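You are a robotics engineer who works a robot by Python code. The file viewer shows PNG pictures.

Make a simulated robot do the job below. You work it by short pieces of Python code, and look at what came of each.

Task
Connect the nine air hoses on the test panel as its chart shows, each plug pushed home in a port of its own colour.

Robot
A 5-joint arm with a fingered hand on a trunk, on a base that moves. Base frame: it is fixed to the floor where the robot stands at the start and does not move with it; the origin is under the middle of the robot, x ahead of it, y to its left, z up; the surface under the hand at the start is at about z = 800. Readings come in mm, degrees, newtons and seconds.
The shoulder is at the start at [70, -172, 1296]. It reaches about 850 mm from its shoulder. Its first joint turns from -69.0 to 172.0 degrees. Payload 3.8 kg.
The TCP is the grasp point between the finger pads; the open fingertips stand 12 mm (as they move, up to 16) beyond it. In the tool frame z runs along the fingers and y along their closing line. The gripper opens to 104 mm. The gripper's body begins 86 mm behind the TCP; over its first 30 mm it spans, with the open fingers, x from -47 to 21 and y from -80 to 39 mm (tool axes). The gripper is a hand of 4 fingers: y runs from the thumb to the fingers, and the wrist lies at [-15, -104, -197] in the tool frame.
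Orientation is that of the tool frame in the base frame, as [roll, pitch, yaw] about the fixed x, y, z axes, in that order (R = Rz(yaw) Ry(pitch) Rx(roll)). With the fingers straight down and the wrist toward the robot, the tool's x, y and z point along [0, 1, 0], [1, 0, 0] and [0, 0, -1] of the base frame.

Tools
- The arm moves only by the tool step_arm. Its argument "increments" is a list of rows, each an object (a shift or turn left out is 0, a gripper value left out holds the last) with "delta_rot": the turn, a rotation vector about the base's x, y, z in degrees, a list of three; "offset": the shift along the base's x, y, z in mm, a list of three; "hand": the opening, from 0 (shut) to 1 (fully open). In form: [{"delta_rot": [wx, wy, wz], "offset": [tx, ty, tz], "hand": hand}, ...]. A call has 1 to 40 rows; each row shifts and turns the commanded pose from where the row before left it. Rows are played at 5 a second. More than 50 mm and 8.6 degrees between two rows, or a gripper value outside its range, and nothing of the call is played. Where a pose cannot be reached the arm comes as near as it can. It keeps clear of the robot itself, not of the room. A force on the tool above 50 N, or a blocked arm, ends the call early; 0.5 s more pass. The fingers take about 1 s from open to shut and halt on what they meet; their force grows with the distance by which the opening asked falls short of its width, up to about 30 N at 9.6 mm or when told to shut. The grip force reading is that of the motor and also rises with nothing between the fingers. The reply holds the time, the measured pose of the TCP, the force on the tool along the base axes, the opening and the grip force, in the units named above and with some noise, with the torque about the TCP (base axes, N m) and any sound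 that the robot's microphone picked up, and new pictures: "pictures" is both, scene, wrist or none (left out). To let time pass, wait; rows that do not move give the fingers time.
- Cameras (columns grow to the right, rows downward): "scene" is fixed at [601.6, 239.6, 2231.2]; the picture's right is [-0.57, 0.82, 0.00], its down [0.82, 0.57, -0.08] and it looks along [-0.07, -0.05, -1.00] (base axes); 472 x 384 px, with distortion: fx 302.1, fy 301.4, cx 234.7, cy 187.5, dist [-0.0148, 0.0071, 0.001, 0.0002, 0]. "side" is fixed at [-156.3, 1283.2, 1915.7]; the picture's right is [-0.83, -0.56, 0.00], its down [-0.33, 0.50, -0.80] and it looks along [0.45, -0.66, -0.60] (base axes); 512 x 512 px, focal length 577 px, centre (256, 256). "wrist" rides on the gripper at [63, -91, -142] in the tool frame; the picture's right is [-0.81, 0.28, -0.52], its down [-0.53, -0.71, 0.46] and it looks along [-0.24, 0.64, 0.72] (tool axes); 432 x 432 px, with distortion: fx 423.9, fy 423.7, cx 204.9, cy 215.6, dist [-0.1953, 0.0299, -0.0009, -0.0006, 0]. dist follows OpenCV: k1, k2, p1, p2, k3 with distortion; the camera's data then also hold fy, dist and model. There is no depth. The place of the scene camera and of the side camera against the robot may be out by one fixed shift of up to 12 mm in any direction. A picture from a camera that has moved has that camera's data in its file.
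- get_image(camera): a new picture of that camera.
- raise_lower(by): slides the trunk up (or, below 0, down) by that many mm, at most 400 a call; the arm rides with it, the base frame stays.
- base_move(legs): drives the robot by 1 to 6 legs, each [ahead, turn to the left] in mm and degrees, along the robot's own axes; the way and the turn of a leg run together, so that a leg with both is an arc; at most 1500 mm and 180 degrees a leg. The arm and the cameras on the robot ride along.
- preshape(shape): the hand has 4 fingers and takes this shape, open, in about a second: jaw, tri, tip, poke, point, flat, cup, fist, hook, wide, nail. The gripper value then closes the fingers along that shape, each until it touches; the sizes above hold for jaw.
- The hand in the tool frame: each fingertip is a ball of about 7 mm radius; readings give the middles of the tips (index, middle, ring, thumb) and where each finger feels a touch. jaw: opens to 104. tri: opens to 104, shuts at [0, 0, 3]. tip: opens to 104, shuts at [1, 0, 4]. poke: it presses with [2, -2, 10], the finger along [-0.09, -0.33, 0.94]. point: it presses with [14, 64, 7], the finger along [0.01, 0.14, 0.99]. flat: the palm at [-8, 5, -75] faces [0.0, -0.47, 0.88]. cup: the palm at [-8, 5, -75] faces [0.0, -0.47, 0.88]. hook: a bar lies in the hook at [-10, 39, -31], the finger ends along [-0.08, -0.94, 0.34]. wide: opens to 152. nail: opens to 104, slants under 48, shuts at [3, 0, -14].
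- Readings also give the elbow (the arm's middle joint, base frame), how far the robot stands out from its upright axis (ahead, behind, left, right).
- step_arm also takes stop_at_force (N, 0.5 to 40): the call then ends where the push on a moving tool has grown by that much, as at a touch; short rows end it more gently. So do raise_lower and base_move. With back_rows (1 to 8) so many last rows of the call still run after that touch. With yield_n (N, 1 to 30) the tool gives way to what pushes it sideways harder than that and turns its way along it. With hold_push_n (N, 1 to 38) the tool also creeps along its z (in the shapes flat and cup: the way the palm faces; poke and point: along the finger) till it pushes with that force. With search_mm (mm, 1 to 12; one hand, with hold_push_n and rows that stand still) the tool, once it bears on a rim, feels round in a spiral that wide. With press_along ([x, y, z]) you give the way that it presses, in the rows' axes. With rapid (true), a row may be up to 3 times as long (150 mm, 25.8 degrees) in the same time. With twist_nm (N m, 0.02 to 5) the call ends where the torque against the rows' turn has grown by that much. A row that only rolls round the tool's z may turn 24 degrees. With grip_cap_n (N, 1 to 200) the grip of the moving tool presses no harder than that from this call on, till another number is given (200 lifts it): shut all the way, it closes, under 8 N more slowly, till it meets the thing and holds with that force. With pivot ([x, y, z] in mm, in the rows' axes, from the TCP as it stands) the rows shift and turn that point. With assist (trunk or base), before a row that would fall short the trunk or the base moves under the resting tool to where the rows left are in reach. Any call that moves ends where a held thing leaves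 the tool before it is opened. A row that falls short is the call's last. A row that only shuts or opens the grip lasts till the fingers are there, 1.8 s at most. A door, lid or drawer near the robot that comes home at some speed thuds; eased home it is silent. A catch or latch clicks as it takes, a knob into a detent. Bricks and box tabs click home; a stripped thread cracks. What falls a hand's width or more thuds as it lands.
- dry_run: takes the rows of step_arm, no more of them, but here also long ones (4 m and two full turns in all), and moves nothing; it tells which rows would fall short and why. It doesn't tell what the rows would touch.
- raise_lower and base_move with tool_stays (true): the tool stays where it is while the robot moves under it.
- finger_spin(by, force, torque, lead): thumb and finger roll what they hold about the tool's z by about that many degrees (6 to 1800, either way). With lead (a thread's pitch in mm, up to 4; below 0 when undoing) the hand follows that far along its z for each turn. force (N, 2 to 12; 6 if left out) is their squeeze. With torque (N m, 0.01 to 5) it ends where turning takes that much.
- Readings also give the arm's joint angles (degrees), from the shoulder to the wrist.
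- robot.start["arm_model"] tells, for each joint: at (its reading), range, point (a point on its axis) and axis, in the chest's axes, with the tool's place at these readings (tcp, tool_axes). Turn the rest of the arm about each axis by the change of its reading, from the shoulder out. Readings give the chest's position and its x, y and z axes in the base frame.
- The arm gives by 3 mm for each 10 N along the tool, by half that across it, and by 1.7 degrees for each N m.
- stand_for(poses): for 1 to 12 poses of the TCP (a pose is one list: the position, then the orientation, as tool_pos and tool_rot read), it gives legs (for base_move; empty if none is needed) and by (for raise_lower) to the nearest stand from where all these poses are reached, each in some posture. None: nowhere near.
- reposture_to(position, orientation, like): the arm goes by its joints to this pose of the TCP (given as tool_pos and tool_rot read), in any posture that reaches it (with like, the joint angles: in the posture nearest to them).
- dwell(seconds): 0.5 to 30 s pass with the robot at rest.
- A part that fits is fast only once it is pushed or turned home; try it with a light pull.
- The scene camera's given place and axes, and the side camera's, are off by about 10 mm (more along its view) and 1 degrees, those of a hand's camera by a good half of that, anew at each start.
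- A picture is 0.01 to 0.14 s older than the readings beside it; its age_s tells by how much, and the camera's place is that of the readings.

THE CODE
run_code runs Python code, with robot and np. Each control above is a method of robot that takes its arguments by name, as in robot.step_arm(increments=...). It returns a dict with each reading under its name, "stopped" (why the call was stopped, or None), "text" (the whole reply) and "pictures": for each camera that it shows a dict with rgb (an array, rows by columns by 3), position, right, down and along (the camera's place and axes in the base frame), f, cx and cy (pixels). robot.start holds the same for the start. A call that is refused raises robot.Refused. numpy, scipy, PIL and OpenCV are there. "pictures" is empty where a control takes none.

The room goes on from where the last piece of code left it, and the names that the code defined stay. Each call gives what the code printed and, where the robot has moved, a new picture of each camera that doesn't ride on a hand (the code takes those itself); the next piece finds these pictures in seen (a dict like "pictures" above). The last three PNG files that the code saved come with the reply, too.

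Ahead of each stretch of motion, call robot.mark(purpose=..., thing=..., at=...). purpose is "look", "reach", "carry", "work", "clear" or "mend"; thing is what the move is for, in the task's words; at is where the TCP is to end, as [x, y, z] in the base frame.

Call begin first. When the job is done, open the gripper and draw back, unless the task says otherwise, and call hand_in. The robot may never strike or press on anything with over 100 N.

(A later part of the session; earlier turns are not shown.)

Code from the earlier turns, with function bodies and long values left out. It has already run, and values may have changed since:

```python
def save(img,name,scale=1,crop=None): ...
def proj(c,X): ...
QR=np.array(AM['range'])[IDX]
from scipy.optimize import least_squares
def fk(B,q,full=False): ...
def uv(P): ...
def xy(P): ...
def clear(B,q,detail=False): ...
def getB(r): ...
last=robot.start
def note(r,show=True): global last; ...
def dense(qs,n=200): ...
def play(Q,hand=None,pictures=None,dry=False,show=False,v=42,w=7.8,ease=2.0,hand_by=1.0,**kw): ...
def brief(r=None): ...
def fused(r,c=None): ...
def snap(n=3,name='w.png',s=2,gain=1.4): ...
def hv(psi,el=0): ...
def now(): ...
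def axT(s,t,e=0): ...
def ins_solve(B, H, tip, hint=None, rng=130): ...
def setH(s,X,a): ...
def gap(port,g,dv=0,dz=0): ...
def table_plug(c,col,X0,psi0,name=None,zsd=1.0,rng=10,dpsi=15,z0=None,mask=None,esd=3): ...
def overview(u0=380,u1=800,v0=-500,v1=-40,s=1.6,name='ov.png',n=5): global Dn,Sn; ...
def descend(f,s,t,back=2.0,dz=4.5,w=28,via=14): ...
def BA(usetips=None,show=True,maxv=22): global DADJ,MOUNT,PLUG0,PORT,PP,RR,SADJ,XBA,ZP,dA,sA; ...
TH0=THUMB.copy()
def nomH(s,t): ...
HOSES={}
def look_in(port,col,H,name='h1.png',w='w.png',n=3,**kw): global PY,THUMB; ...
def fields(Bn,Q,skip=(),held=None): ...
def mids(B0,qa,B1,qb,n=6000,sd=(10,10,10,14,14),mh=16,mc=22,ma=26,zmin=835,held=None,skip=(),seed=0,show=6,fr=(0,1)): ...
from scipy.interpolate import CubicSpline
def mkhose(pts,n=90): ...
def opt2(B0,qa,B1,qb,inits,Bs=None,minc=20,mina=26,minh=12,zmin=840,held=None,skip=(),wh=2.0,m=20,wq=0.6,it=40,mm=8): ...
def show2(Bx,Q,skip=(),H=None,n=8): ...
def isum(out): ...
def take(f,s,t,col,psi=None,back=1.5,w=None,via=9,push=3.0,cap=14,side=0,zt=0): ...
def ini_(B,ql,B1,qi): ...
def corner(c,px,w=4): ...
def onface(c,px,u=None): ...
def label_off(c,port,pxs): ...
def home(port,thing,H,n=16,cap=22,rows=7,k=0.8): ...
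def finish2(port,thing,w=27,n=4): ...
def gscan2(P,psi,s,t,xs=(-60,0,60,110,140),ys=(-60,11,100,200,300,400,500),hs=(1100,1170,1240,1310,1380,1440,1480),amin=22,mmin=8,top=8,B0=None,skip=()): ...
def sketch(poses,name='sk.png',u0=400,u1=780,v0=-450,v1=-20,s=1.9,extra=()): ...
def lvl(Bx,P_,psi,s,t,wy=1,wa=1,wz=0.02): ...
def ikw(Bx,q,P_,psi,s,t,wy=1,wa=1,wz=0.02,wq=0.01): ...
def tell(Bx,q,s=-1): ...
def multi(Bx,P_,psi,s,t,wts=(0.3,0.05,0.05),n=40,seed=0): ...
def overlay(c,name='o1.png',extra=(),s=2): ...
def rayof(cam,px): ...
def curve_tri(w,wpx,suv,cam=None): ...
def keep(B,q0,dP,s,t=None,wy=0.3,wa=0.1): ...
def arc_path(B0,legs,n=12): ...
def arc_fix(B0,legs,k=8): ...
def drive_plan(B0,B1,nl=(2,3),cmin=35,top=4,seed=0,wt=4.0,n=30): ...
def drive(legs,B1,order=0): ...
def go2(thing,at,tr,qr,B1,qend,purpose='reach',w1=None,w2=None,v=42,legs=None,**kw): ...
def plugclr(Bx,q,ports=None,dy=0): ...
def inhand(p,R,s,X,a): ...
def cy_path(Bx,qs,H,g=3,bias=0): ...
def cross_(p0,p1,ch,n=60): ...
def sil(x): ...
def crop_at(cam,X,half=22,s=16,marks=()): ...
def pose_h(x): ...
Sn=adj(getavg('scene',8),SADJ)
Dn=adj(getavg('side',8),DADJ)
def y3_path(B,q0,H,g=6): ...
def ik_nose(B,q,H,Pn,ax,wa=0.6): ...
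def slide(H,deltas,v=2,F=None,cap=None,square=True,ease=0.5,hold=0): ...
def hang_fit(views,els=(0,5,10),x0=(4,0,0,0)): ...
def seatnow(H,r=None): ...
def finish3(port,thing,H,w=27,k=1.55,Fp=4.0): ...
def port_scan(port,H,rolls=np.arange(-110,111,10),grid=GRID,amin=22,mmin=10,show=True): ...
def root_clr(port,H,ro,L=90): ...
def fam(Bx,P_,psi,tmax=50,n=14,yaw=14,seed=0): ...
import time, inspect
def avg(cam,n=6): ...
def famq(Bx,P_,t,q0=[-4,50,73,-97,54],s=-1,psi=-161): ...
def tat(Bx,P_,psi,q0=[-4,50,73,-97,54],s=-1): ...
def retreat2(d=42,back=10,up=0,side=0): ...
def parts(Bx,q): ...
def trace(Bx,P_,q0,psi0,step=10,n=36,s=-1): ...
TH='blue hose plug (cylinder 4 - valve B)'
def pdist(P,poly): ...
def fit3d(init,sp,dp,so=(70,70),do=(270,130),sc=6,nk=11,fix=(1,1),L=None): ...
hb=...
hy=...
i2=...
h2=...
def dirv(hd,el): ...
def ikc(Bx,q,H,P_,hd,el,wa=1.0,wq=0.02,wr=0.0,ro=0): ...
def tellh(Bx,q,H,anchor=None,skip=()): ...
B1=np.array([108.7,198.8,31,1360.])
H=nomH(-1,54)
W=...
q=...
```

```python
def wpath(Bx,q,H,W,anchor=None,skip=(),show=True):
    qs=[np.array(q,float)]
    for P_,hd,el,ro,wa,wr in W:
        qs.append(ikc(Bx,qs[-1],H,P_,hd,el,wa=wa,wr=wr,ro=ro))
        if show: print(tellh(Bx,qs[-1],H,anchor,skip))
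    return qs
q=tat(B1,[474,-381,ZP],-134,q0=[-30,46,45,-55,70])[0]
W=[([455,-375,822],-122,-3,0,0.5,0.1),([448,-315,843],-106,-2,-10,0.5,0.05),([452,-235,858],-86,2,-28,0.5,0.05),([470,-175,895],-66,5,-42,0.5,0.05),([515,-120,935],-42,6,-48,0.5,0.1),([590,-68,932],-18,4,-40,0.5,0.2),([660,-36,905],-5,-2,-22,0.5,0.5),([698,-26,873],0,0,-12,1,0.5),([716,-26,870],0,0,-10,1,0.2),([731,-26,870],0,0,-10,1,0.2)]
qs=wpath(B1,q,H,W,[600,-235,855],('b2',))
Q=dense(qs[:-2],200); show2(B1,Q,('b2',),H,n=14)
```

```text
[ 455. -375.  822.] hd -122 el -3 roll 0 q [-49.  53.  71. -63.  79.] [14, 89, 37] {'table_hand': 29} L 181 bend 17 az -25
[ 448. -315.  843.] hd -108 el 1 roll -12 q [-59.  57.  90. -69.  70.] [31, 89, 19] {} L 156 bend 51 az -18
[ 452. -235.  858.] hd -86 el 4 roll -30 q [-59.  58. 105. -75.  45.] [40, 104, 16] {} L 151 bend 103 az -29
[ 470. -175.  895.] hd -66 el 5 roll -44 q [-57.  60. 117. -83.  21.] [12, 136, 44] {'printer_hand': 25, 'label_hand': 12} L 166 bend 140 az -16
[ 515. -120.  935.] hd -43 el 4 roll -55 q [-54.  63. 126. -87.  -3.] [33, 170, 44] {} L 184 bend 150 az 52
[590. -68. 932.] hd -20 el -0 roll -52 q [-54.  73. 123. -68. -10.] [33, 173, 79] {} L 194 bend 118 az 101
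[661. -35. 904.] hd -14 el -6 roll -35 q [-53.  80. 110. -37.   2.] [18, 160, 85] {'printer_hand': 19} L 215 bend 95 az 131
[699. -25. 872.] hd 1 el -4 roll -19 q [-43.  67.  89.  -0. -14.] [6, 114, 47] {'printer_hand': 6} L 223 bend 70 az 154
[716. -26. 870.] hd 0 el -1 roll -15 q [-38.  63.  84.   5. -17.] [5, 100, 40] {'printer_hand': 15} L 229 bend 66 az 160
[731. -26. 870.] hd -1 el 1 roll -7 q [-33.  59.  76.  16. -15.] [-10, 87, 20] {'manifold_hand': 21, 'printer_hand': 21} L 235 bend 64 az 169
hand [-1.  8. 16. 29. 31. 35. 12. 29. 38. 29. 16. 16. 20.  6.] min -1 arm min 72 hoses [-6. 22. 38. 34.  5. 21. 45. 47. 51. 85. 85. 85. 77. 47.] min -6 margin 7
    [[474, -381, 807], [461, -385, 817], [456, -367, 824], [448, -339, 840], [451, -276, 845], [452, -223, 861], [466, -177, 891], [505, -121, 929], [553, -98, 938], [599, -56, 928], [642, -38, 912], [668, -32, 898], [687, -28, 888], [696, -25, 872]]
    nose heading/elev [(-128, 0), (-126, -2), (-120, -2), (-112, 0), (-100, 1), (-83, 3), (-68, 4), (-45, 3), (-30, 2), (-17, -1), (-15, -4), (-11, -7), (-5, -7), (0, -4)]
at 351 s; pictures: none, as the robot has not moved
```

```python
B,q0,pin,R0,bias=now()
def prefn(Bx): 
    qg=tat(Bx,[472,-382,ZP],-134,q0=[-30,46,45,-55,70])[0]
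    return ikw(Bx,qg,np.array([472,-382,ZP])+uv(hv(-140))*12+[0,0,24],-134,-1,53,1,0.01,0.5)
qp=prefn(B1); print(tell(B1,qp),parts(B1,qp))
ql=keep(B,q0,[0,0,14],-1); print(tell(B,ql))
ms=mids(B,ql,B1,qp,n=8000,sd=(14,10,14,14,14),mh=14,mc=25,zmin=830)
tr=opt2(B,ql,B1,qp,[[m_] for m_ in ms[:3]],minc=24,minh=18,zmin=835,it=80); show2(B,tr['Q1']); show2(B1,tr['Q2'])
```

```text
[ 464. -391.  831.] q [-38.  50.  60. -69.  68.] hd/t/roll [-134.    59.9    0. ] {'table_hand': 30} [23, 77, 0] {'x': array([ 0.31,  0.39, -0.87]), 'y': array([ 0.78, -0.62,  0.  ]), 'z': array([-0.54, -0.68, -0.5 ]), 'cam': array([ 490., -211.,  850.]), 'wrist': array([ 485., -196.,  945.])}
[ 405. -416.  824.] q [-23.  57.  80. -90.  52.] hd/t/roll [-147.4   57.8    0.2] {'table_hand': 27} [16, 94, 15]
1 free
[-57.  37.  62. -95.  57.] [-103. -407.  848.] [ 149. -433.  937.] 997
[-11.  43.  85. -82.  46.] [ 501. -272.  747.] [655. -76. 836.] 697
[-42.  63.  55. -66.  64.] [ 253. -593.  864.] [ 549. -468.  953.] 520
[-35.  42.  59. -72.  55.] [ 150. -423.  694.] [ 389. -351.  784.] 479
[-29.  58.  79. -75.  91.] [ 432. -421.  781.] [ 649. -240.  870.] 418
[-23.  80.  82. -43.  56.] [ 675. -413.  971.] [ 869. -139. 1060.] 1016
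cost 855 order 1 mid q [-58.  68.  94. -89.  86.] sweep hand 24 arm 85 hoses 19
hand [16. 21. 26. 27. 26. 25. 24. 24.] min 16 arm min 85 hoses [15. 25. 40. 59. 80. 85. 85. 85.] min 15 margin 8
    [[405, -416, 824], [390, -419, 830], [375, -424, 836], [360, -429, 840], [344, -433, 842], [328, -437, 843], [311, -440, 844], [294, -445, 845]]
hand [52. 54. 59. 67. 62. 51. 38. 23.] min 23 arm min 70 hoses [19. 19. 14. 14. 10.  9.  7. -0.] min -0 margin 8
    [[530, -316, 934], [513, -332, 922], [500, -345, 908], [490, -356, 893], [483, -365, 878], [476, -374, 862], [471, -382, 847], [464, -391, 831]]
at 351 s; pictures: none, as the robot has not moved
```

```python
go2(TH,xy([472,-382,ZP]),tr,[ql],B1,prefn,w1=28,w2=28)
c=snap(5,gain=2.0)
f=table_plug(c,'b',xy([469.5,-384.2,ZP]),-157,'h1.png',mask=TH0+[-6,22],esd=1,rng=10,dpsi=10)
```

```text
path clr hand -2 arm 85 plugs/hoses 20 margin 8 [[405, -416, 810], [378, -423, 835], [352, -431, 841], [327, -437, 843], [294, -445, 845]]
  path clr hand 19 arm 71 plugs/hoses 5 margin 8 [[528, -316, 934], [501, -343, 911], [485, -362, 884], [474, -377, 857], [464, -391, 831]]
t 357.2 tcp uv [ 465.6 -387.7  831.4] B [ 108.1  198.6   30.8 1360.5] q [-37.6  50.4  59.9 -69.   67.4] F uv [-0.2 -1.4  0.4] w 27.1 gf 0.1 bias [ 0.6  0.5 -2.1] [ 0.  -0.  -0.1] stopped None
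on bench [ 469.48 -385.54  807.2 ] [-158.32    0.49] sd [0.42 1.76 0.51 0.91 0.38] 122 123 0.24
at 357 s; pictures: scene, side, w.png, h1.png
```

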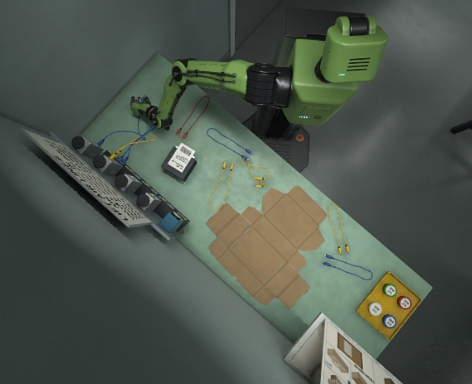

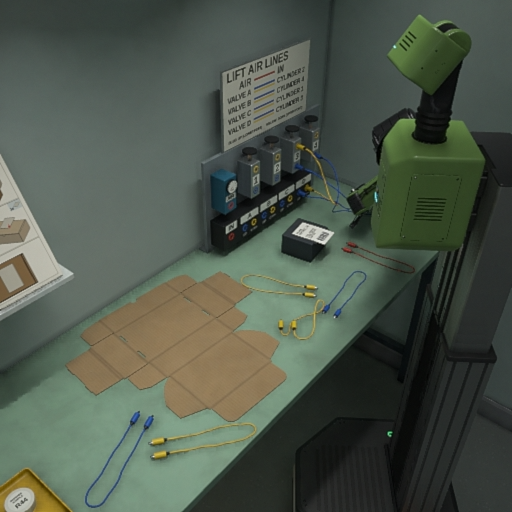

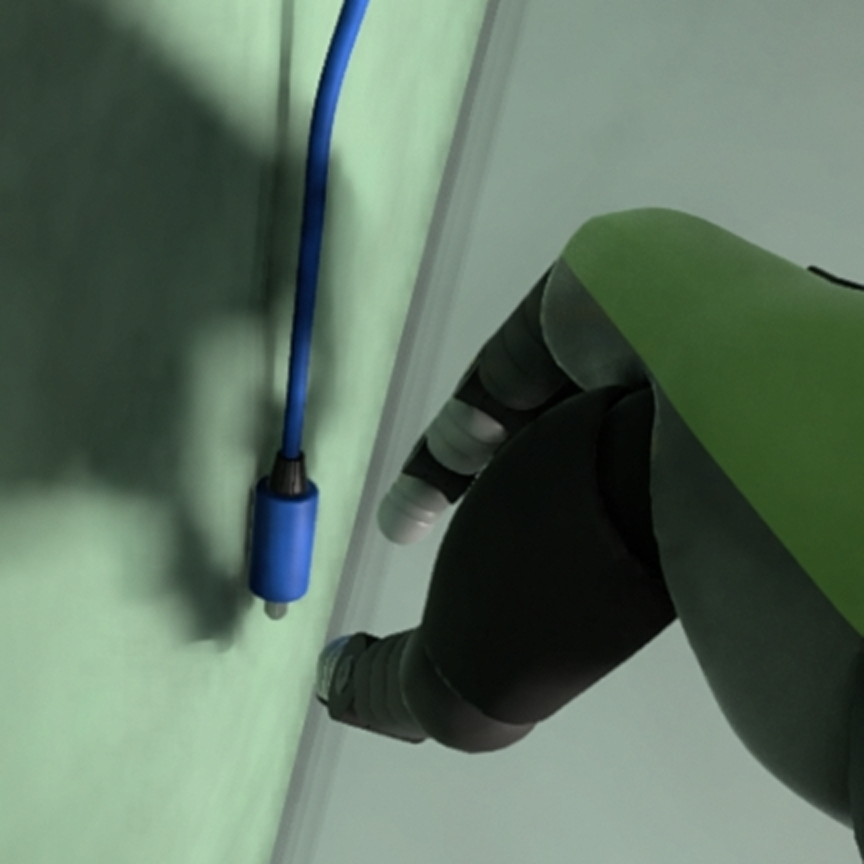

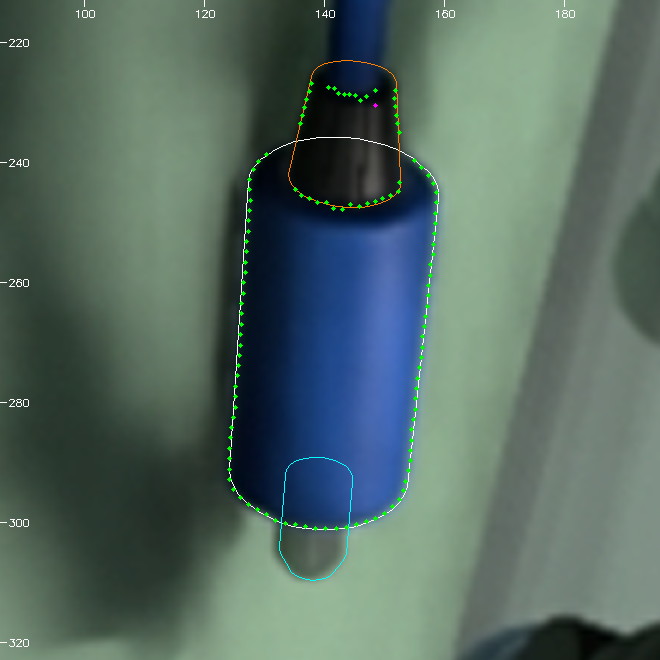

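```python
Xg=np.r_[f['X'][:2],ZP]-hv(-158)*4.5
fh=dict(X=Xg,x=np.r_[Xg,-136.5,0])
Q=descend(fh,-1,55,back=0,dz=2.0,via=8); print(tell(getB(last),Q[-1]))
r=play(Q,v=18); print(r['stopped'],r['ft_force'],r.get('touch'),'z',(now()[2]+now()[4])[2])
for i in range(3):
    r=note(robot.step_arm(increments=[{}]*(4 if i==0 else 2),hold_push_n=3,press_along=[0,0,-1],grip_cap_n=200),False); print('pressed',r['ft_force'],(now()[2]+now()[4]).round(1),r['gripper_width'],r['grasp_force'],r.get('touch'),r['stopped'])
    if r['ft_force'][2]>2.1: break
c=snap(2,gain=2.0)
```

```text
pinch pose [-136.5   56.     0. ] [-31.6   48.46  53.28 -65.01  66.66] {'table_hand': 13}
path: hand clr 14 (at 0.99) arm 71 tcp 13 joint margin 28; tcp uv [[465, -388, 834], [468, -386, 832], [471, -383, 830], [474, -382, 827], [475, -381, 825], [476, -380, 822], [476, -380, 819], [476, -381, 816]] [ 475. -382.  813.]
[ 473. -384.  810.] q [-32.  49.  54. -65.  67.] hd/t/roll [-136.4   56.1    0.1] {'table_hand': 14} [2, 72, -15]
None [0.6, -0.3, -0.2] None z 809.4091101839066
pressed [0.6, -0.1, -0.2] [ 433.2 -429.   808. ] 27.1 0.0 None None
pressed [0.2, 0.1, 1.6] [ 432.7 -429.4  807.4] 27.2 0.1 [[2.4, 22.7, 12.1], None, None, [3.3, -23.8, 11.8]] None
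pressed [-0.1, -0.2, 1.9] [ 432.5 -429.3  807.4] 28.0 0.0 [[2.5, 23.1, 11.6], None, None, [3.3, -25.0, 12.1]] None
at 360 s; pictures: scene, side, w.png
```

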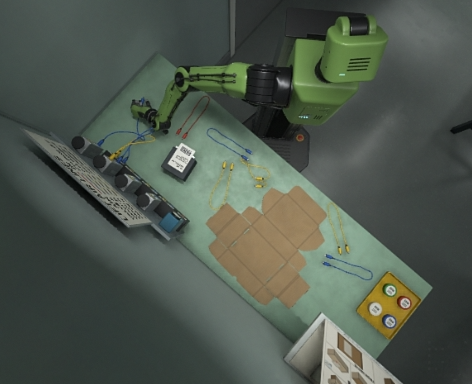

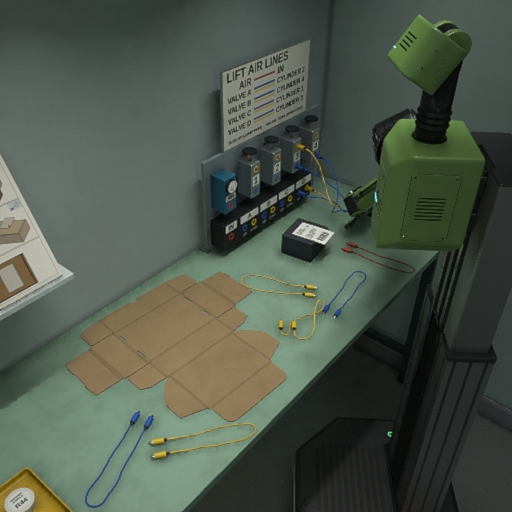

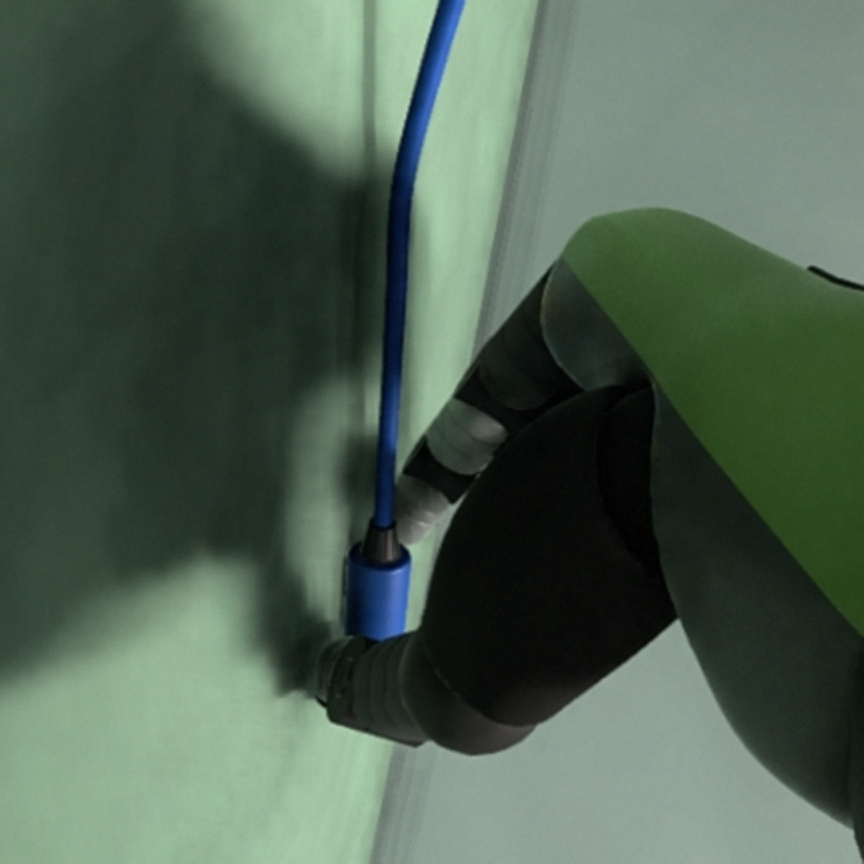

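```python
c=snap(5,gain=2.0)
f2=table_plug(c,'b',f['X'],-158,'h1.png',mask=TH0+[-6,22],esd=1,rng=5,dpsi=0)
def tips_vs(fp):
    p,R=fused()[:2]; T=p+np.array(last['fingertips'])[[0,3]]@R.T; a=hv(fp['x'][3]); n=hv(fp['x'][3]+90); print('index/thumb along',((T-fp['X'])@a).round(1),'across',((T-fp['X'])@n).round(1),'z',T[:,2].round(1))
tips_vs(f2)
```

```text
on bench [ 469.15 -386.    807.65] [-159.43    0.48] sd [0.74 2.27 0.51 1.93 0.46] 85 86 0.3
Traceback (most recent call last):
  File "code313", line 5, in <module>
    tips_vs(f2)
    ~~~~~~~^^^^
  File "code313", line 4, in tips_vs
    p,R=fused()[:2]; T=p+np.array(last['fingertips'])[[0,3]]@R.T; a=hv(fp['x'][3]); n=hv(fp['x'][3]+90); print('index/thumb along',((T-fp['X'])@a).round(1),'across',((T-fp['X'])@n).round(1),'z',T[:,2].round(1))
        ~~~~~^^
TypeError: fused() missing 1 required positional argument: 'r'
at 360 s; pictures: w.png, h1.png
```

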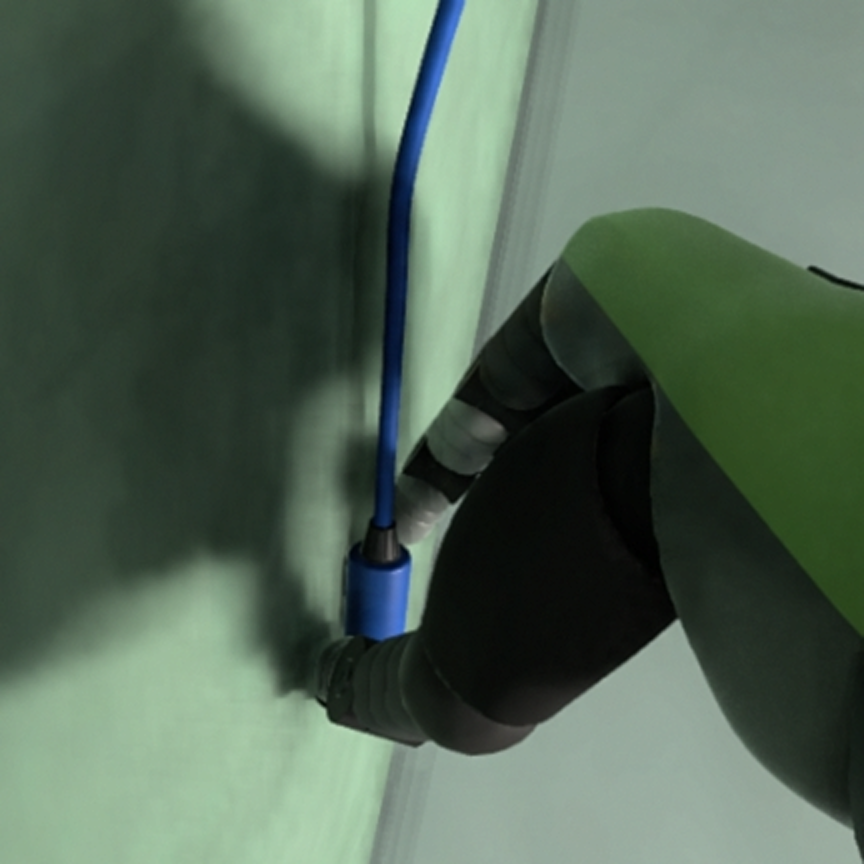

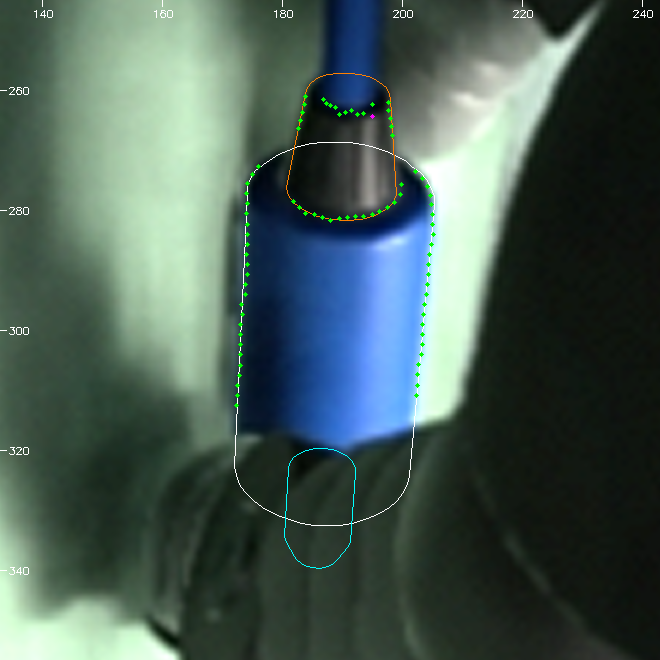

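```python
def tips_vs(fp):
    p,R=fused(last)[:2]; T=p+np.array(last['fingertips'])[[0,3]]@R.T; a=hv(fp['x'][3]); n=hv(fp['x'][3]+90); print('index/thumb along',((T-fp['X'])@a).round(1),'across',((T-fp['X'])@n).round(1),'z',T[:,2].round(1))
tips_vs(f2); tips_vs(f)
```

```text
index/thumb along [-10.    5.1] across [ 19.5 -19.3] z [807.7 808.8]
index/thumb along [-9.2  5.3] across [ 20.  -19.2] z [807.7 808.8]
at 360 s; pictures: none, as the robot has not moved
```

```python
def st(r,H=None): print('t %.1f'%r['time_s'],'F',r['ft_force'],'w',r['gripper_width'],'gf',r['grasp_force'],'tips',r['fingertips'][0],r['fingertips'][3],'touch',r.get('touch'),'z %.1f'%(now()[2]+now()[4])[2],None if H is None or seatnow(H) is None else np.round(seatnow(H),1))
H=nomH(-1,56)
r=note(robot.step_arm(increments=[{'hand':0.0},{},{}],hold_push_n=3.5,press_along=[0,0,-1],grip_cap_n=10),False); st(r,H)
c=snap(3,gain=2.0)
```

```text
t 362.5 F [0.6, -0.7, 4.2] w 9.2 gf 10.4 tips [1.8, 10.0, 4.5] [-0.3, -13.2, 2.8] touch [[1.6, 7.4, 6.0], None, None, [-1.0, -9.3, 4.1]] z 807.0 [0.4 0.2]
at 363 s; pictures: scene, side, w.png
```

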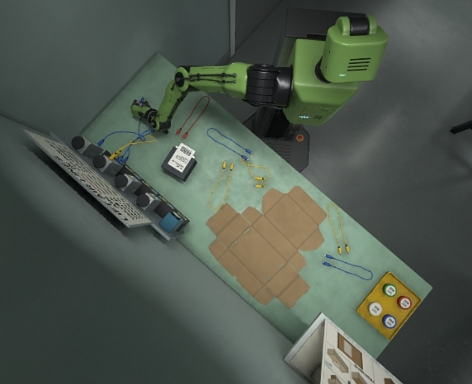

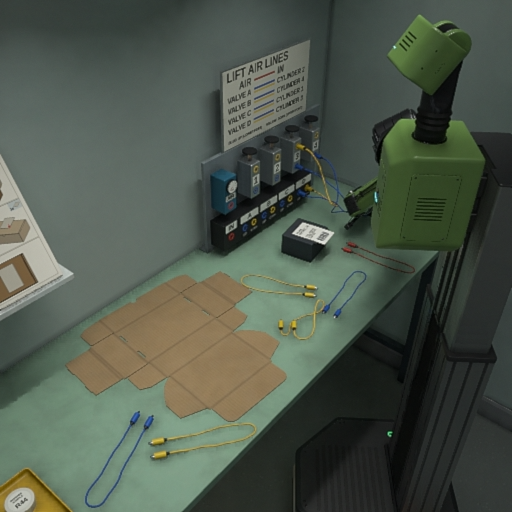

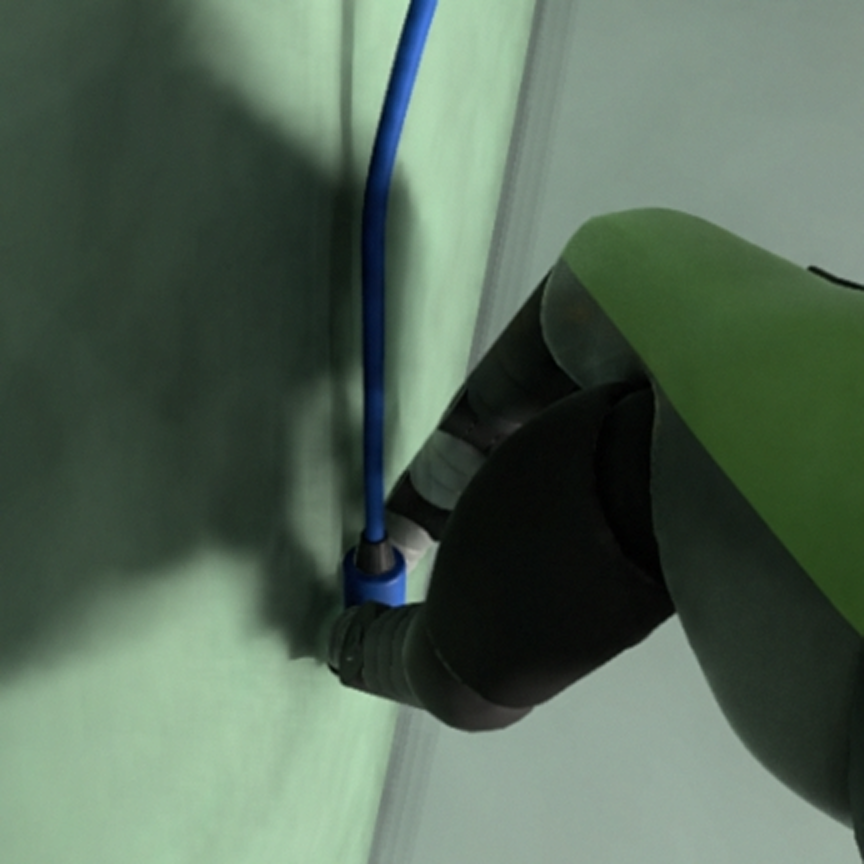

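```python
H=nomH(-1,56); H['X']=H['X']+H['a']*1
Hn=look_in(None,'b',H,sx=4,st=5,se=5,dts=(0,),rng=3.6); print(Hn)
H=Hn; CAP=14
B,q0,pin,R0,bias=now()
W=[([455,-378,822],-122,-3,0,0.5,0.1),([448,-315,843],-106,-2,-10,0.5,0.05),([452,-235,858],-86,2,-28,0.5,0.05),([470,-175,897],-66,5,-42,0.5,0.05),([515,-120,935],-42,6,-48,0.5,0.1),([590,-68,932],-18,4,-40,0.5,0.2),([660,-36,905],-5,-2,-22,0.5,0.5),([698,-26,876],0,0,-12,1,0.5),([716,-26,870],0,0,-10,1,0.2),([731,-26,870],0,0,-10,1,0.2)]
qs=wpath(B,q0,H,W,[600,-235,855],('b2',))
Q=dense(qs[:-2],200); show2(B,Q,('b2',),H,n=14)
```

```text
in hand [-1.2  -0.84  7.2  55.96 -8.33] sd [0.45 0.54 0.99 0.74 1.34] 64 66 0.38
rings {}
plug centre from the tips middle: along 3.9, outward 0.4; tips apart 23.4 w 9.2 gf 10.4 [[1.6, 7.4, 6.0], None, None, [-1.0, -9.3, 4.1]]
   e from the tips -0.6
{'s': -1, 'X': array([-1.2 , -0.84,  7.2 ]), 'a': array([-0.55, -0.14,  0.82]), 't': np.float64(55.95854989993274), 'e': np.float64(-8.332899036302164)}
[ 455. -378.  822.] hd -122 el -3 roll -7 q [-53.  55.  73. -56.  73.] [13, 107, 46] {'table_hand': 26} L 183 bend 16 az -22
[ 448. -315.  843.] hd -109 el 4 roll -18 q [-59.  58.  90. -67.  61.] [29, 90, 19] {} L 156 bend 50 az -26
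[ 452. -235.  858.] hd -87 el 7 roll -36 q [-59.  58. 105. -73.  36.] [38, 105, 22] {} L 151 bend 102 az -35
[ 470. -175.  897.] hd -66 el 9 roll -48 q [-59.  61. 118. -81.  15.] [10, 141, 44] {'label_hand': 10} L 166 bend 138 az -20
[ 515. -120.  935.] hd -42 el 7 roll -57 q [-59.  68. 127. -82.  -2.] [34, 176, 45] {} L 183 bend 146 az 61
[590. -68. 932.] hd -20 el 4 roll -56 q [-59.  79. 124. -64. -10.] [32, 174, 80] {} L 194 bend 116 az 101
[661. -35. 904.] hd -15 el -3 roll -38 q [-55.  83. 109. -34.  -1.] [15, 162, 85] {'printer_hand': 17} L 216 bend 96 az 129
[699. -26. 875.] hd 2 el -2 roll -13 q [-42.  66.  81.  19. -18.] [12, 109, 13] {'printer_hand': 12} L 222 bend 69 az 159
[715. -26. 871.] hd -2 el 2 roll -8 q [-36.  60.  75.  24. -20.] [6, 88, 10] {'printer_hand': 12} L 229 bend 68 az 168
[730. -26. 871.] hd -5 el 4 roll -6 q [-32.  57.  71.  25. -20.] [-8, 79, 4] {'manifold_hand': 28, 'printer_hand': 17} L 236 bend 68 az 172
hand [-1.  9. 13. 21. 30. 33. 11. 33. 38. 21. 15. 21. 20. 12.] min -1 arm min 71 hoses [-15.  23.  48.  37.   2.  25.  44.  46.  65.  85.  85.  81.  46.  13.] min -15 margin 7
    [[471, -384, 808], [462, -401, 818], [457, -384, 823], [453, -345, 833], [451, -283, 845], [453, -222, 861], [468, -172, 896], [511, -117, 934], [571, -82, 938], [610, -49, 920], [656, -34, 905], [684, -26, 897], [698, -26, 889], [695, -26, 876]]
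    nose heading/elev [(-139, 0), (-131, -2), (-123, -2), (-116, 0), (-103, 5), (-84, 7), (-66, 8), (-42, 7), (-24, 5), (-17, 0), (-15, -3), (-10, -6), (-4, -6), (1, -1)]
at 363 s; pictures: w.png, h1.png
```

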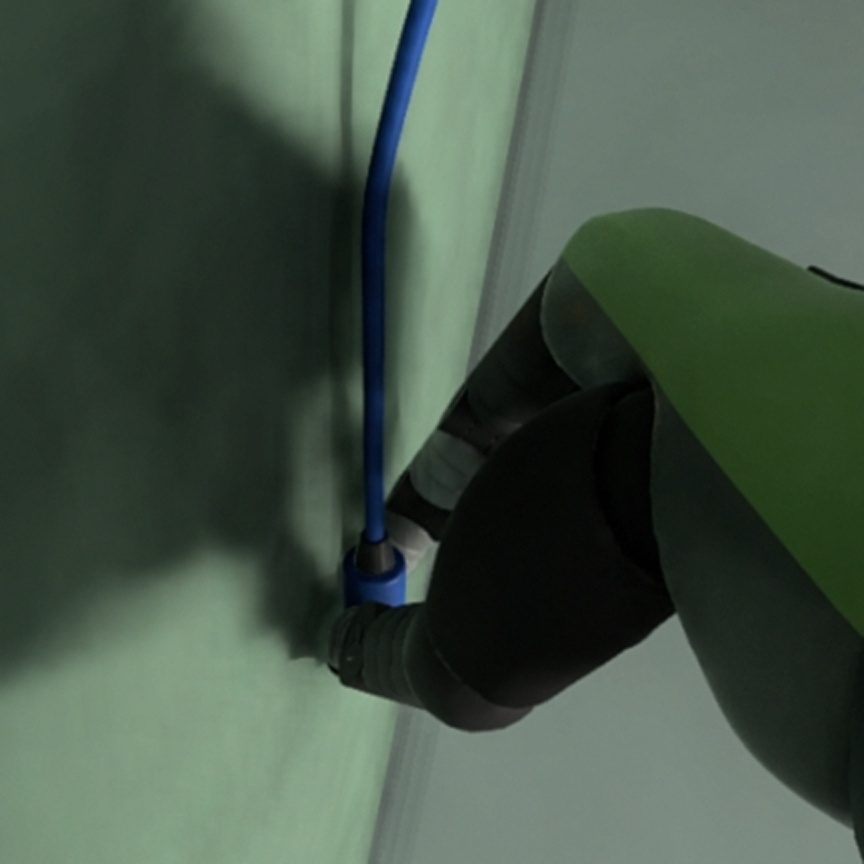

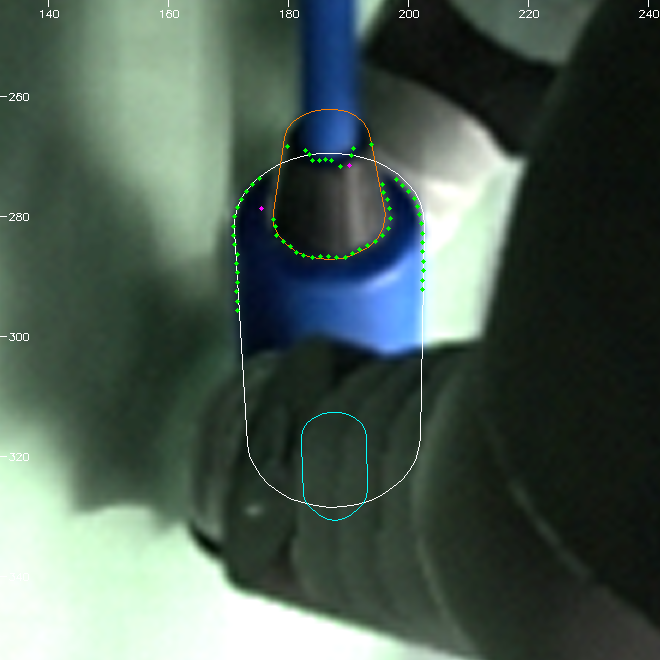

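```python
W=[([462,-385,817],-132,-2,0,0.5,0.1),([452,-360,828],-120,-1,-8,0.5,0.05),([446,-305,840],-106,3,-18,0.5,0.05),([450,-235,853],-87,6,-34,0.5,0.05),([466,-180,890],-68,8,-46,0.5,0.05)]
qs=wpath(B,q0,H,W,[600,-235,855],('b2',))
Q=dense(qs,200); show2(B,Q,('b2',),H,n=14)
robot.mark(purpose='carry',thing=TH,at=[float(x) for x in gap('Bb',31).round(0)])
r=play(Q,v=30,grip_cap_n=CAP); brief(); st(r,H)
def views(s=6,so=(70,70,200,210),do=(250,130,390,260)):
    S=avg('side',4); C=avg('scene',4)
    save(np.clip(S['rgb']*1.6,0,255).astype(np.uint8),'sd.png',s,do); save(np.clip(C['rgb']*1.5,0,255).astype(np.uint8),'sc.png',s,so)
c=snap(2,gain=1.8); views()
```

```text
[ 462. -385.  817.] hd -132 el -2 roll -1 q [-43.  51.  64. -63.  73.] [9, 84, 19] {'table_hand': 23} L 184 bend 10 az -48
[ 452. -360.  828.] hd -120 el -1 roll -9 q [-55.  55.  78. -60.  71.] [18, 97, 41] {} L 173 bend 24 az -22
[ 446. -305.  840.] hd -107 el 4 roll -21 q [-59.  57.  92. -67.  58.] [25, 89, 19] {} L 155 bend 56 az -29
[ 450. -235.  853.] hd -87 el 6 roll -36 q [-59.  57. 105. -72.  36.] [34, 104, 25] {} L 153 bend 102 az -37
[ 466. -180.  890.] hd -68 el 8 roll -47 q [-59.  60. 117. -80.  17.] [13, 136, 47] {'label_hand': 13} L 165 bend 136 az -25
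hand [-1.  3.  6. 10. 15. 18. 18. 20. 25. 26. 30. 33. 11. 13.] min -1 arm min 71 hoses [-15.  -4.   8.  21.  35.  41.  41.  30.  22.   1.  11.  28.  45.  47.] min -15 margin 7
    [[471, -384, 808], [469, -386, 811], [467, -385, 814], [465, -382, 818], [460, -379, 824], [456, -372, 828], [454, -356, 829], [451, -334, 832], [448, -311, 839], [449, -281, 842], [450, -250, 847], [451, -223, 856], [457, -199, 870], [465, -176, 890]]
    nose heading/elev [(-139, 0), (-137, -1), (-134, -1), (-131, -1), (-127, -1), (-123, 0), (-119, -1), (-114, 0), (-108, 3), (-101, 5), (-92, 6), (-84, 6), (-76, 7), (-68, 8)]
t 366.0 tcp uv [ 467.1 -174.   889.4] B [ 108.4  198.1   30.8 1359.9] q [-59.2  60.3 116.8 -79.2  16.9] F uv [-0.7 -0.1 -0.2] w 10.3 gf 6.2 bias [ 1.  -0.2 -0.6] [-0.   0.   0.1] stopped None
t 366.0 F [-0.7, 0.0, -0.2] w 10.3 gf 6.2 tips [1.8, 10.0, 4.5] [1.0, -13.6, 3.6] touch [[1.1, 6.0, 3.1], None, None, [0.0, -8.8, 3.7]] z 888.1 [-1.1  0.3]
at 366 s; pictures: scene, side, w.png, sd.png, sc.png
```

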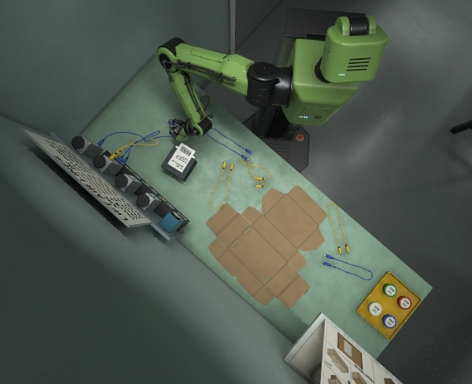

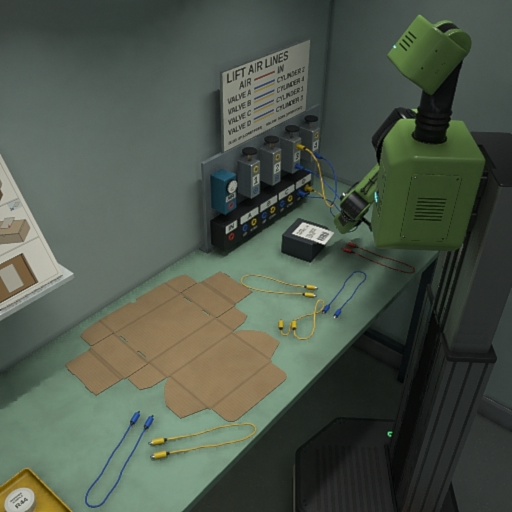

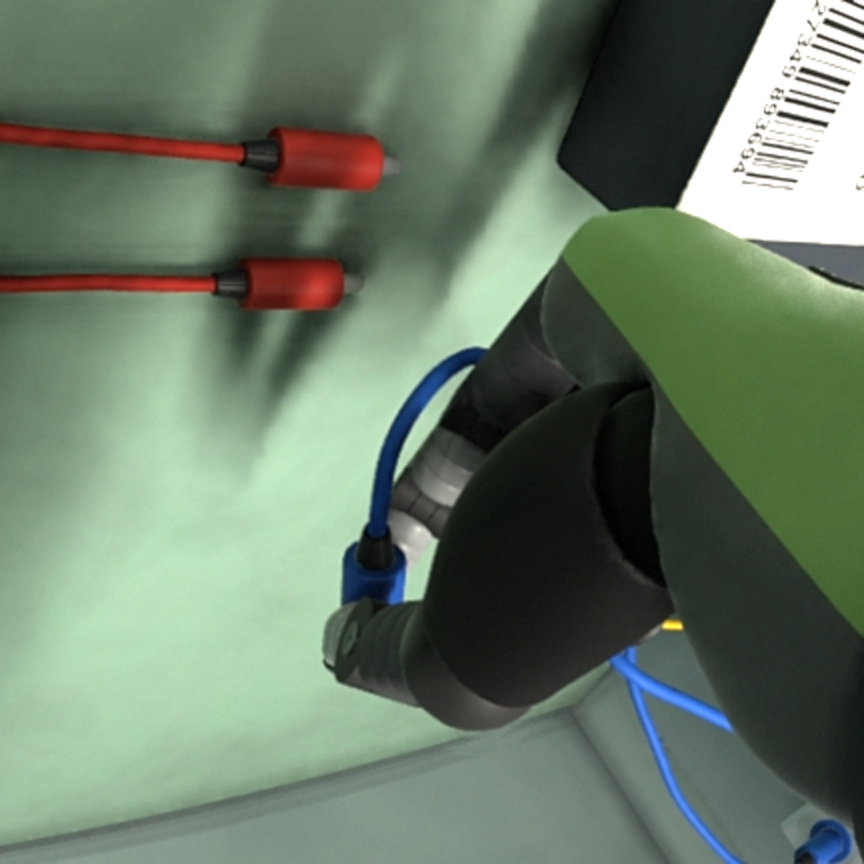

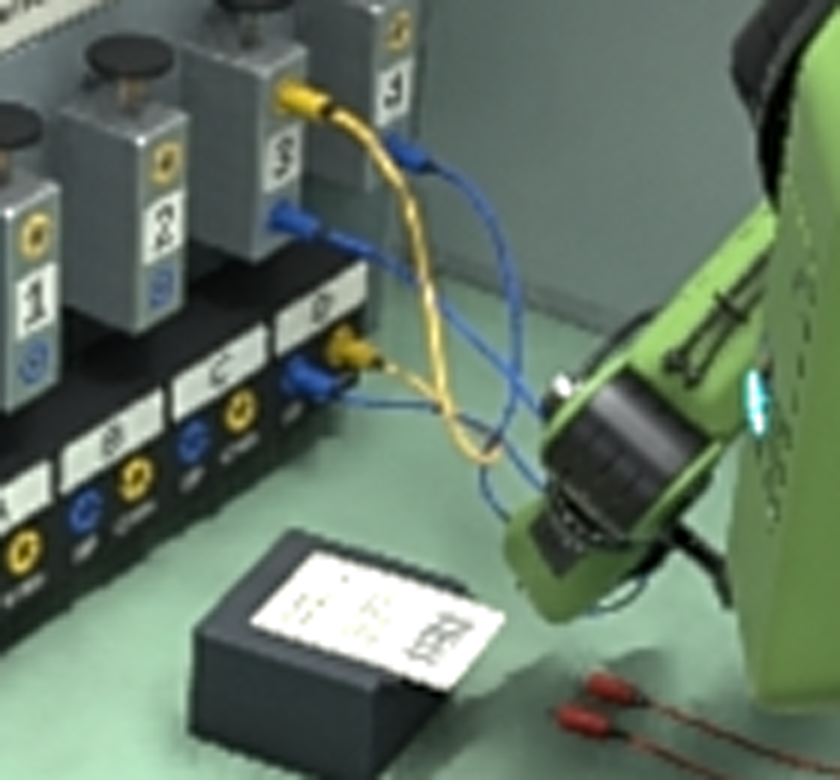

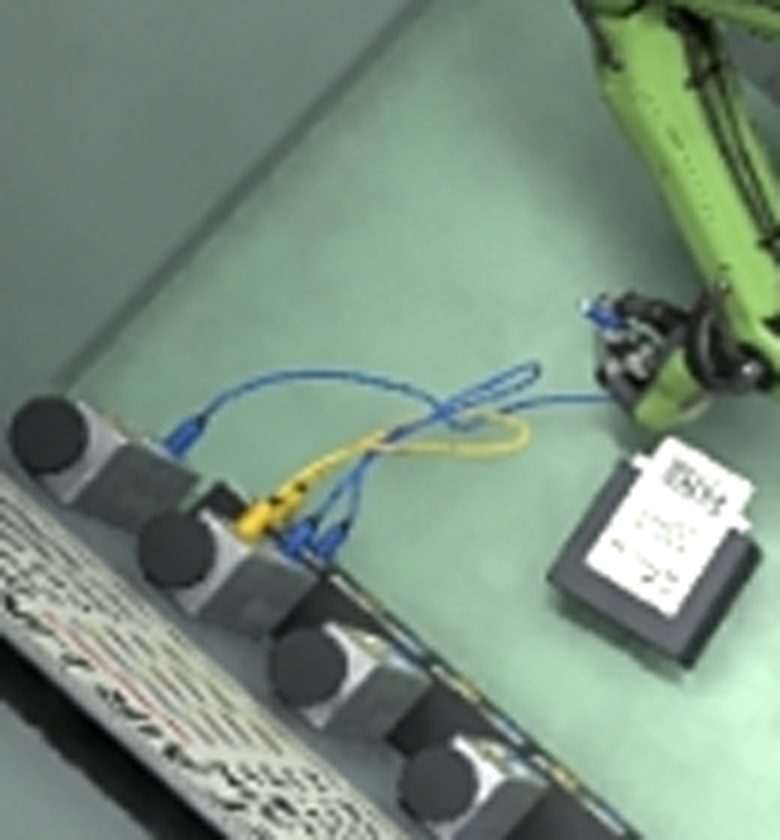

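```python
H=look_in(None,'b',H,sx=2,st=4,se=4,dts=(0,),rng=2.4)
B,q0,pin,R0,bias=now()
W=[([512,-122,935],-44,8,-52,0.5,0.1),([590,-70,934],-20,5,-45,0.5,0.15),([655,-38,908],-8,0,-28,0.5,0.4),([696,-26,878],0,0,-14,1,0.5)]
qs=wpath(B,q0,H,W,[600,-235,855],('b2',))
Q=dense(qs,200); show2(B,Q,('b2',),H,n=14)
```

```text
in hand [ -0.6   -1.05   7.24  57.73 -12.61] sd [0.36 0.49 0.84 0.51 1.04] 69 69 0.16
rings {}
plug centre from the tips middle: along 3.5, outward 0.0; tips apart 23.6 w 10.3 gf 6.2 [[1.1, 6.0, 3.1], None, None, [0.0, -8.8, 3.7]]
   e from the tips -0.8
[ 512. -122.  935.] hd -44 el 10 roll -59 q [-59.  68. 127. -82.  -5.] [32, 176, 46] {} L 183 bend 145 az 58
[590. -70. 934.] hd -21 el 6 roll -58 q [-59.  79. 124. -65. -15.] [34, 175, 79] {} L 192 bend 116 az 98
[655. -37. 907.] hd -15 el -0 roll -43 q [-57.  85. 111. -37.  -7.] [13, 163, 85] {'printer_hand': 18} L 213 bend 96 az 122
[696. -26. 878.] hd 1 el -1 roll -14 q [-43.  67.  80.  22. -21.] [13, 112, 5] {'printer_hand': 13} L 222 bend 70 az 157
hand [12. 16. 31. 37. 37. 30. 22. 14. 14. 13. 17. 22. 20. 13.] min 6 arm min 112 hoses [47. 54. 48. 42. 68. 85. 85. 85. 85. 81. 60. 40. 21.  5.] min 5 margin 7
    [[466, -177, 889], [485, -141, 914], [506, -119, 933], [538, -107, 941], [575, -79, 937], [598, -58, 929], [622, -46, 920], [646, -37, 911], [662, -32, 903], [675, -29, 897], [687, -27, 893], [694, -26, 890], [697, -27, 886], [692, -25, 879]]
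    nose heading/elev [(-72, 9), (-57, 9), (-45, 9), (-35, 10), (-24, 7), (-18, 5), (-16, 3), (-15, 0), (-12, -1), (-10, -3), (-7, -4), (-4, -4), (-1, -3), (0, 0)]
at 366 s; pictures: w.png, h1.png
```

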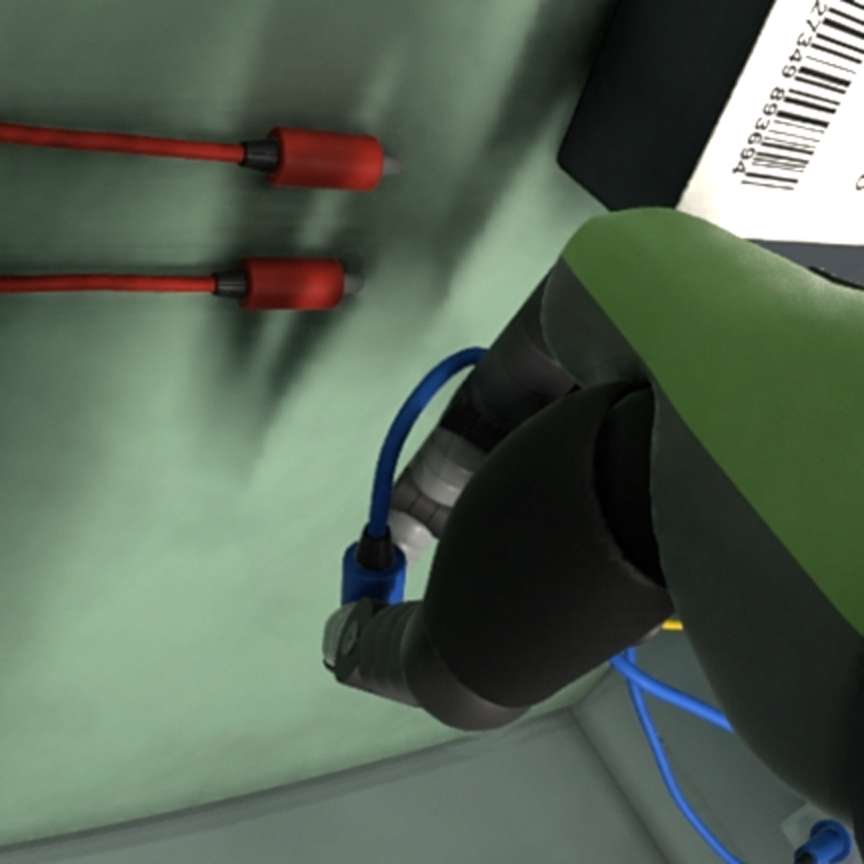

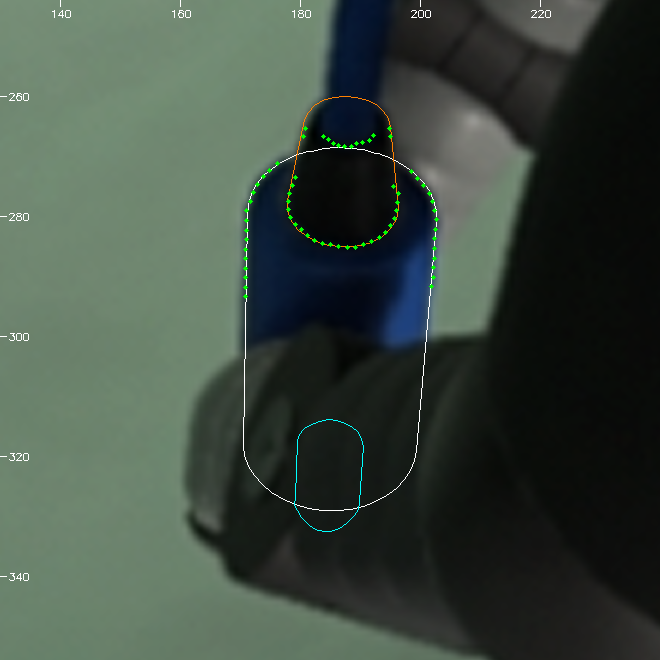

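```python
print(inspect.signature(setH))
Hp=dict(H); e_=np.radians(-6); a_=axT(-1,57.5); Hp['a']=a_*np.cos(e_)+np.array([0,np.sin(e_),0]); Hp['e']=-6
W=[([476,-165,914],-58,9,-50,0.5,0.1),([515,-122,940],-42,8,-52,0.5,0.1),([590,-70,936],-20,5,-45,0.5,0.15),([655,-38,910],-8,0,-28,0.5,0.4),([694,-26,880],0,0,-14,1,0.5)]
qs=wpath(B,q0,Hp,W,[600,-235,855],('b2',))
Q=dense(qs,200); show2(B,Q,('b2',),Hp,n=14)
F=fields(np.tile(B,(len(Q),1)),Q,('b2',),Hp); assert F[0].min()>8
r=play(Q,v=30,grip_cap_n=CAP); brief(); st(r,H)
H=look_in('Bb','b',Hp,sx=2,st=4,se=6,dts=(0,),rng=2.4); views()
```

```text
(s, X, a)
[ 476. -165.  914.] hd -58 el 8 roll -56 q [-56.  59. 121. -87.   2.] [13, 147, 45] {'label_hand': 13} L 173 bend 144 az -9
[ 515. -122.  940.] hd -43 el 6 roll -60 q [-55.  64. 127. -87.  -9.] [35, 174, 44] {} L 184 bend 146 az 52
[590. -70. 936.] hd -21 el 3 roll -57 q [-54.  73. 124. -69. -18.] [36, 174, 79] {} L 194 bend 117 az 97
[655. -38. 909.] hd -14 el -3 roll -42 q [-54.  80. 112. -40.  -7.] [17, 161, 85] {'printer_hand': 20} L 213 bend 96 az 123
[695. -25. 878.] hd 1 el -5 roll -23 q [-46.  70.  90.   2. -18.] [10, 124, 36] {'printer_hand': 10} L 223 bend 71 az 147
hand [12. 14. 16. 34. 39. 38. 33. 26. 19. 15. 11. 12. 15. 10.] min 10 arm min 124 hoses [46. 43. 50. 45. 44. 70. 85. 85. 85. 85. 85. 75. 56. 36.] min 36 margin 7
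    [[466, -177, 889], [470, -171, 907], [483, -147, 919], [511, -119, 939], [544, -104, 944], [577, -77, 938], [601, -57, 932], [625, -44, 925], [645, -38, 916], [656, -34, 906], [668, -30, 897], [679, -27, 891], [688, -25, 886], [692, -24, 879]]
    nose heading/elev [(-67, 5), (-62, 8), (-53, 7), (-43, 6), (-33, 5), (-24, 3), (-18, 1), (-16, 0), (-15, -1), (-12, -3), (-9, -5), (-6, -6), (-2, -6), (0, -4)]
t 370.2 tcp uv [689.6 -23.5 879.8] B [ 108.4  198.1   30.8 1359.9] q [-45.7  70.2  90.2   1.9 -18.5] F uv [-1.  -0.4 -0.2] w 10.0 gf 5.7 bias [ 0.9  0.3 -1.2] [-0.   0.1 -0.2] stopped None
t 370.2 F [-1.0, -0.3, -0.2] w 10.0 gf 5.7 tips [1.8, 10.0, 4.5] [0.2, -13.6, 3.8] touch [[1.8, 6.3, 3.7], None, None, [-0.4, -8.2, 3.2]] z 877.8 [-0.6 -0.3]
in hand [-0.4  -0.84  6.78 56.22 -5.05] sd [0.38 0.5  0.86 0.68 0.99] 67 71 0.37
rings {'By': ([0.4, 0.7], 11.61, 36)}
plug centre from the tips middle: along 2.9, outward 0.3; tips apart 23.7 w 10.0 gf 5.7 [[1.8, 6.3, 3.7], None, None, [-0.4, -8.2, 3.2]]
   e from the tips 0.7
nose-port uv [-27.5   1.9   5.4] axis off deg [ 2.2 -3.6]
at 370 s; pictures: scene, side, h1.png, sd.png, sc.png
```

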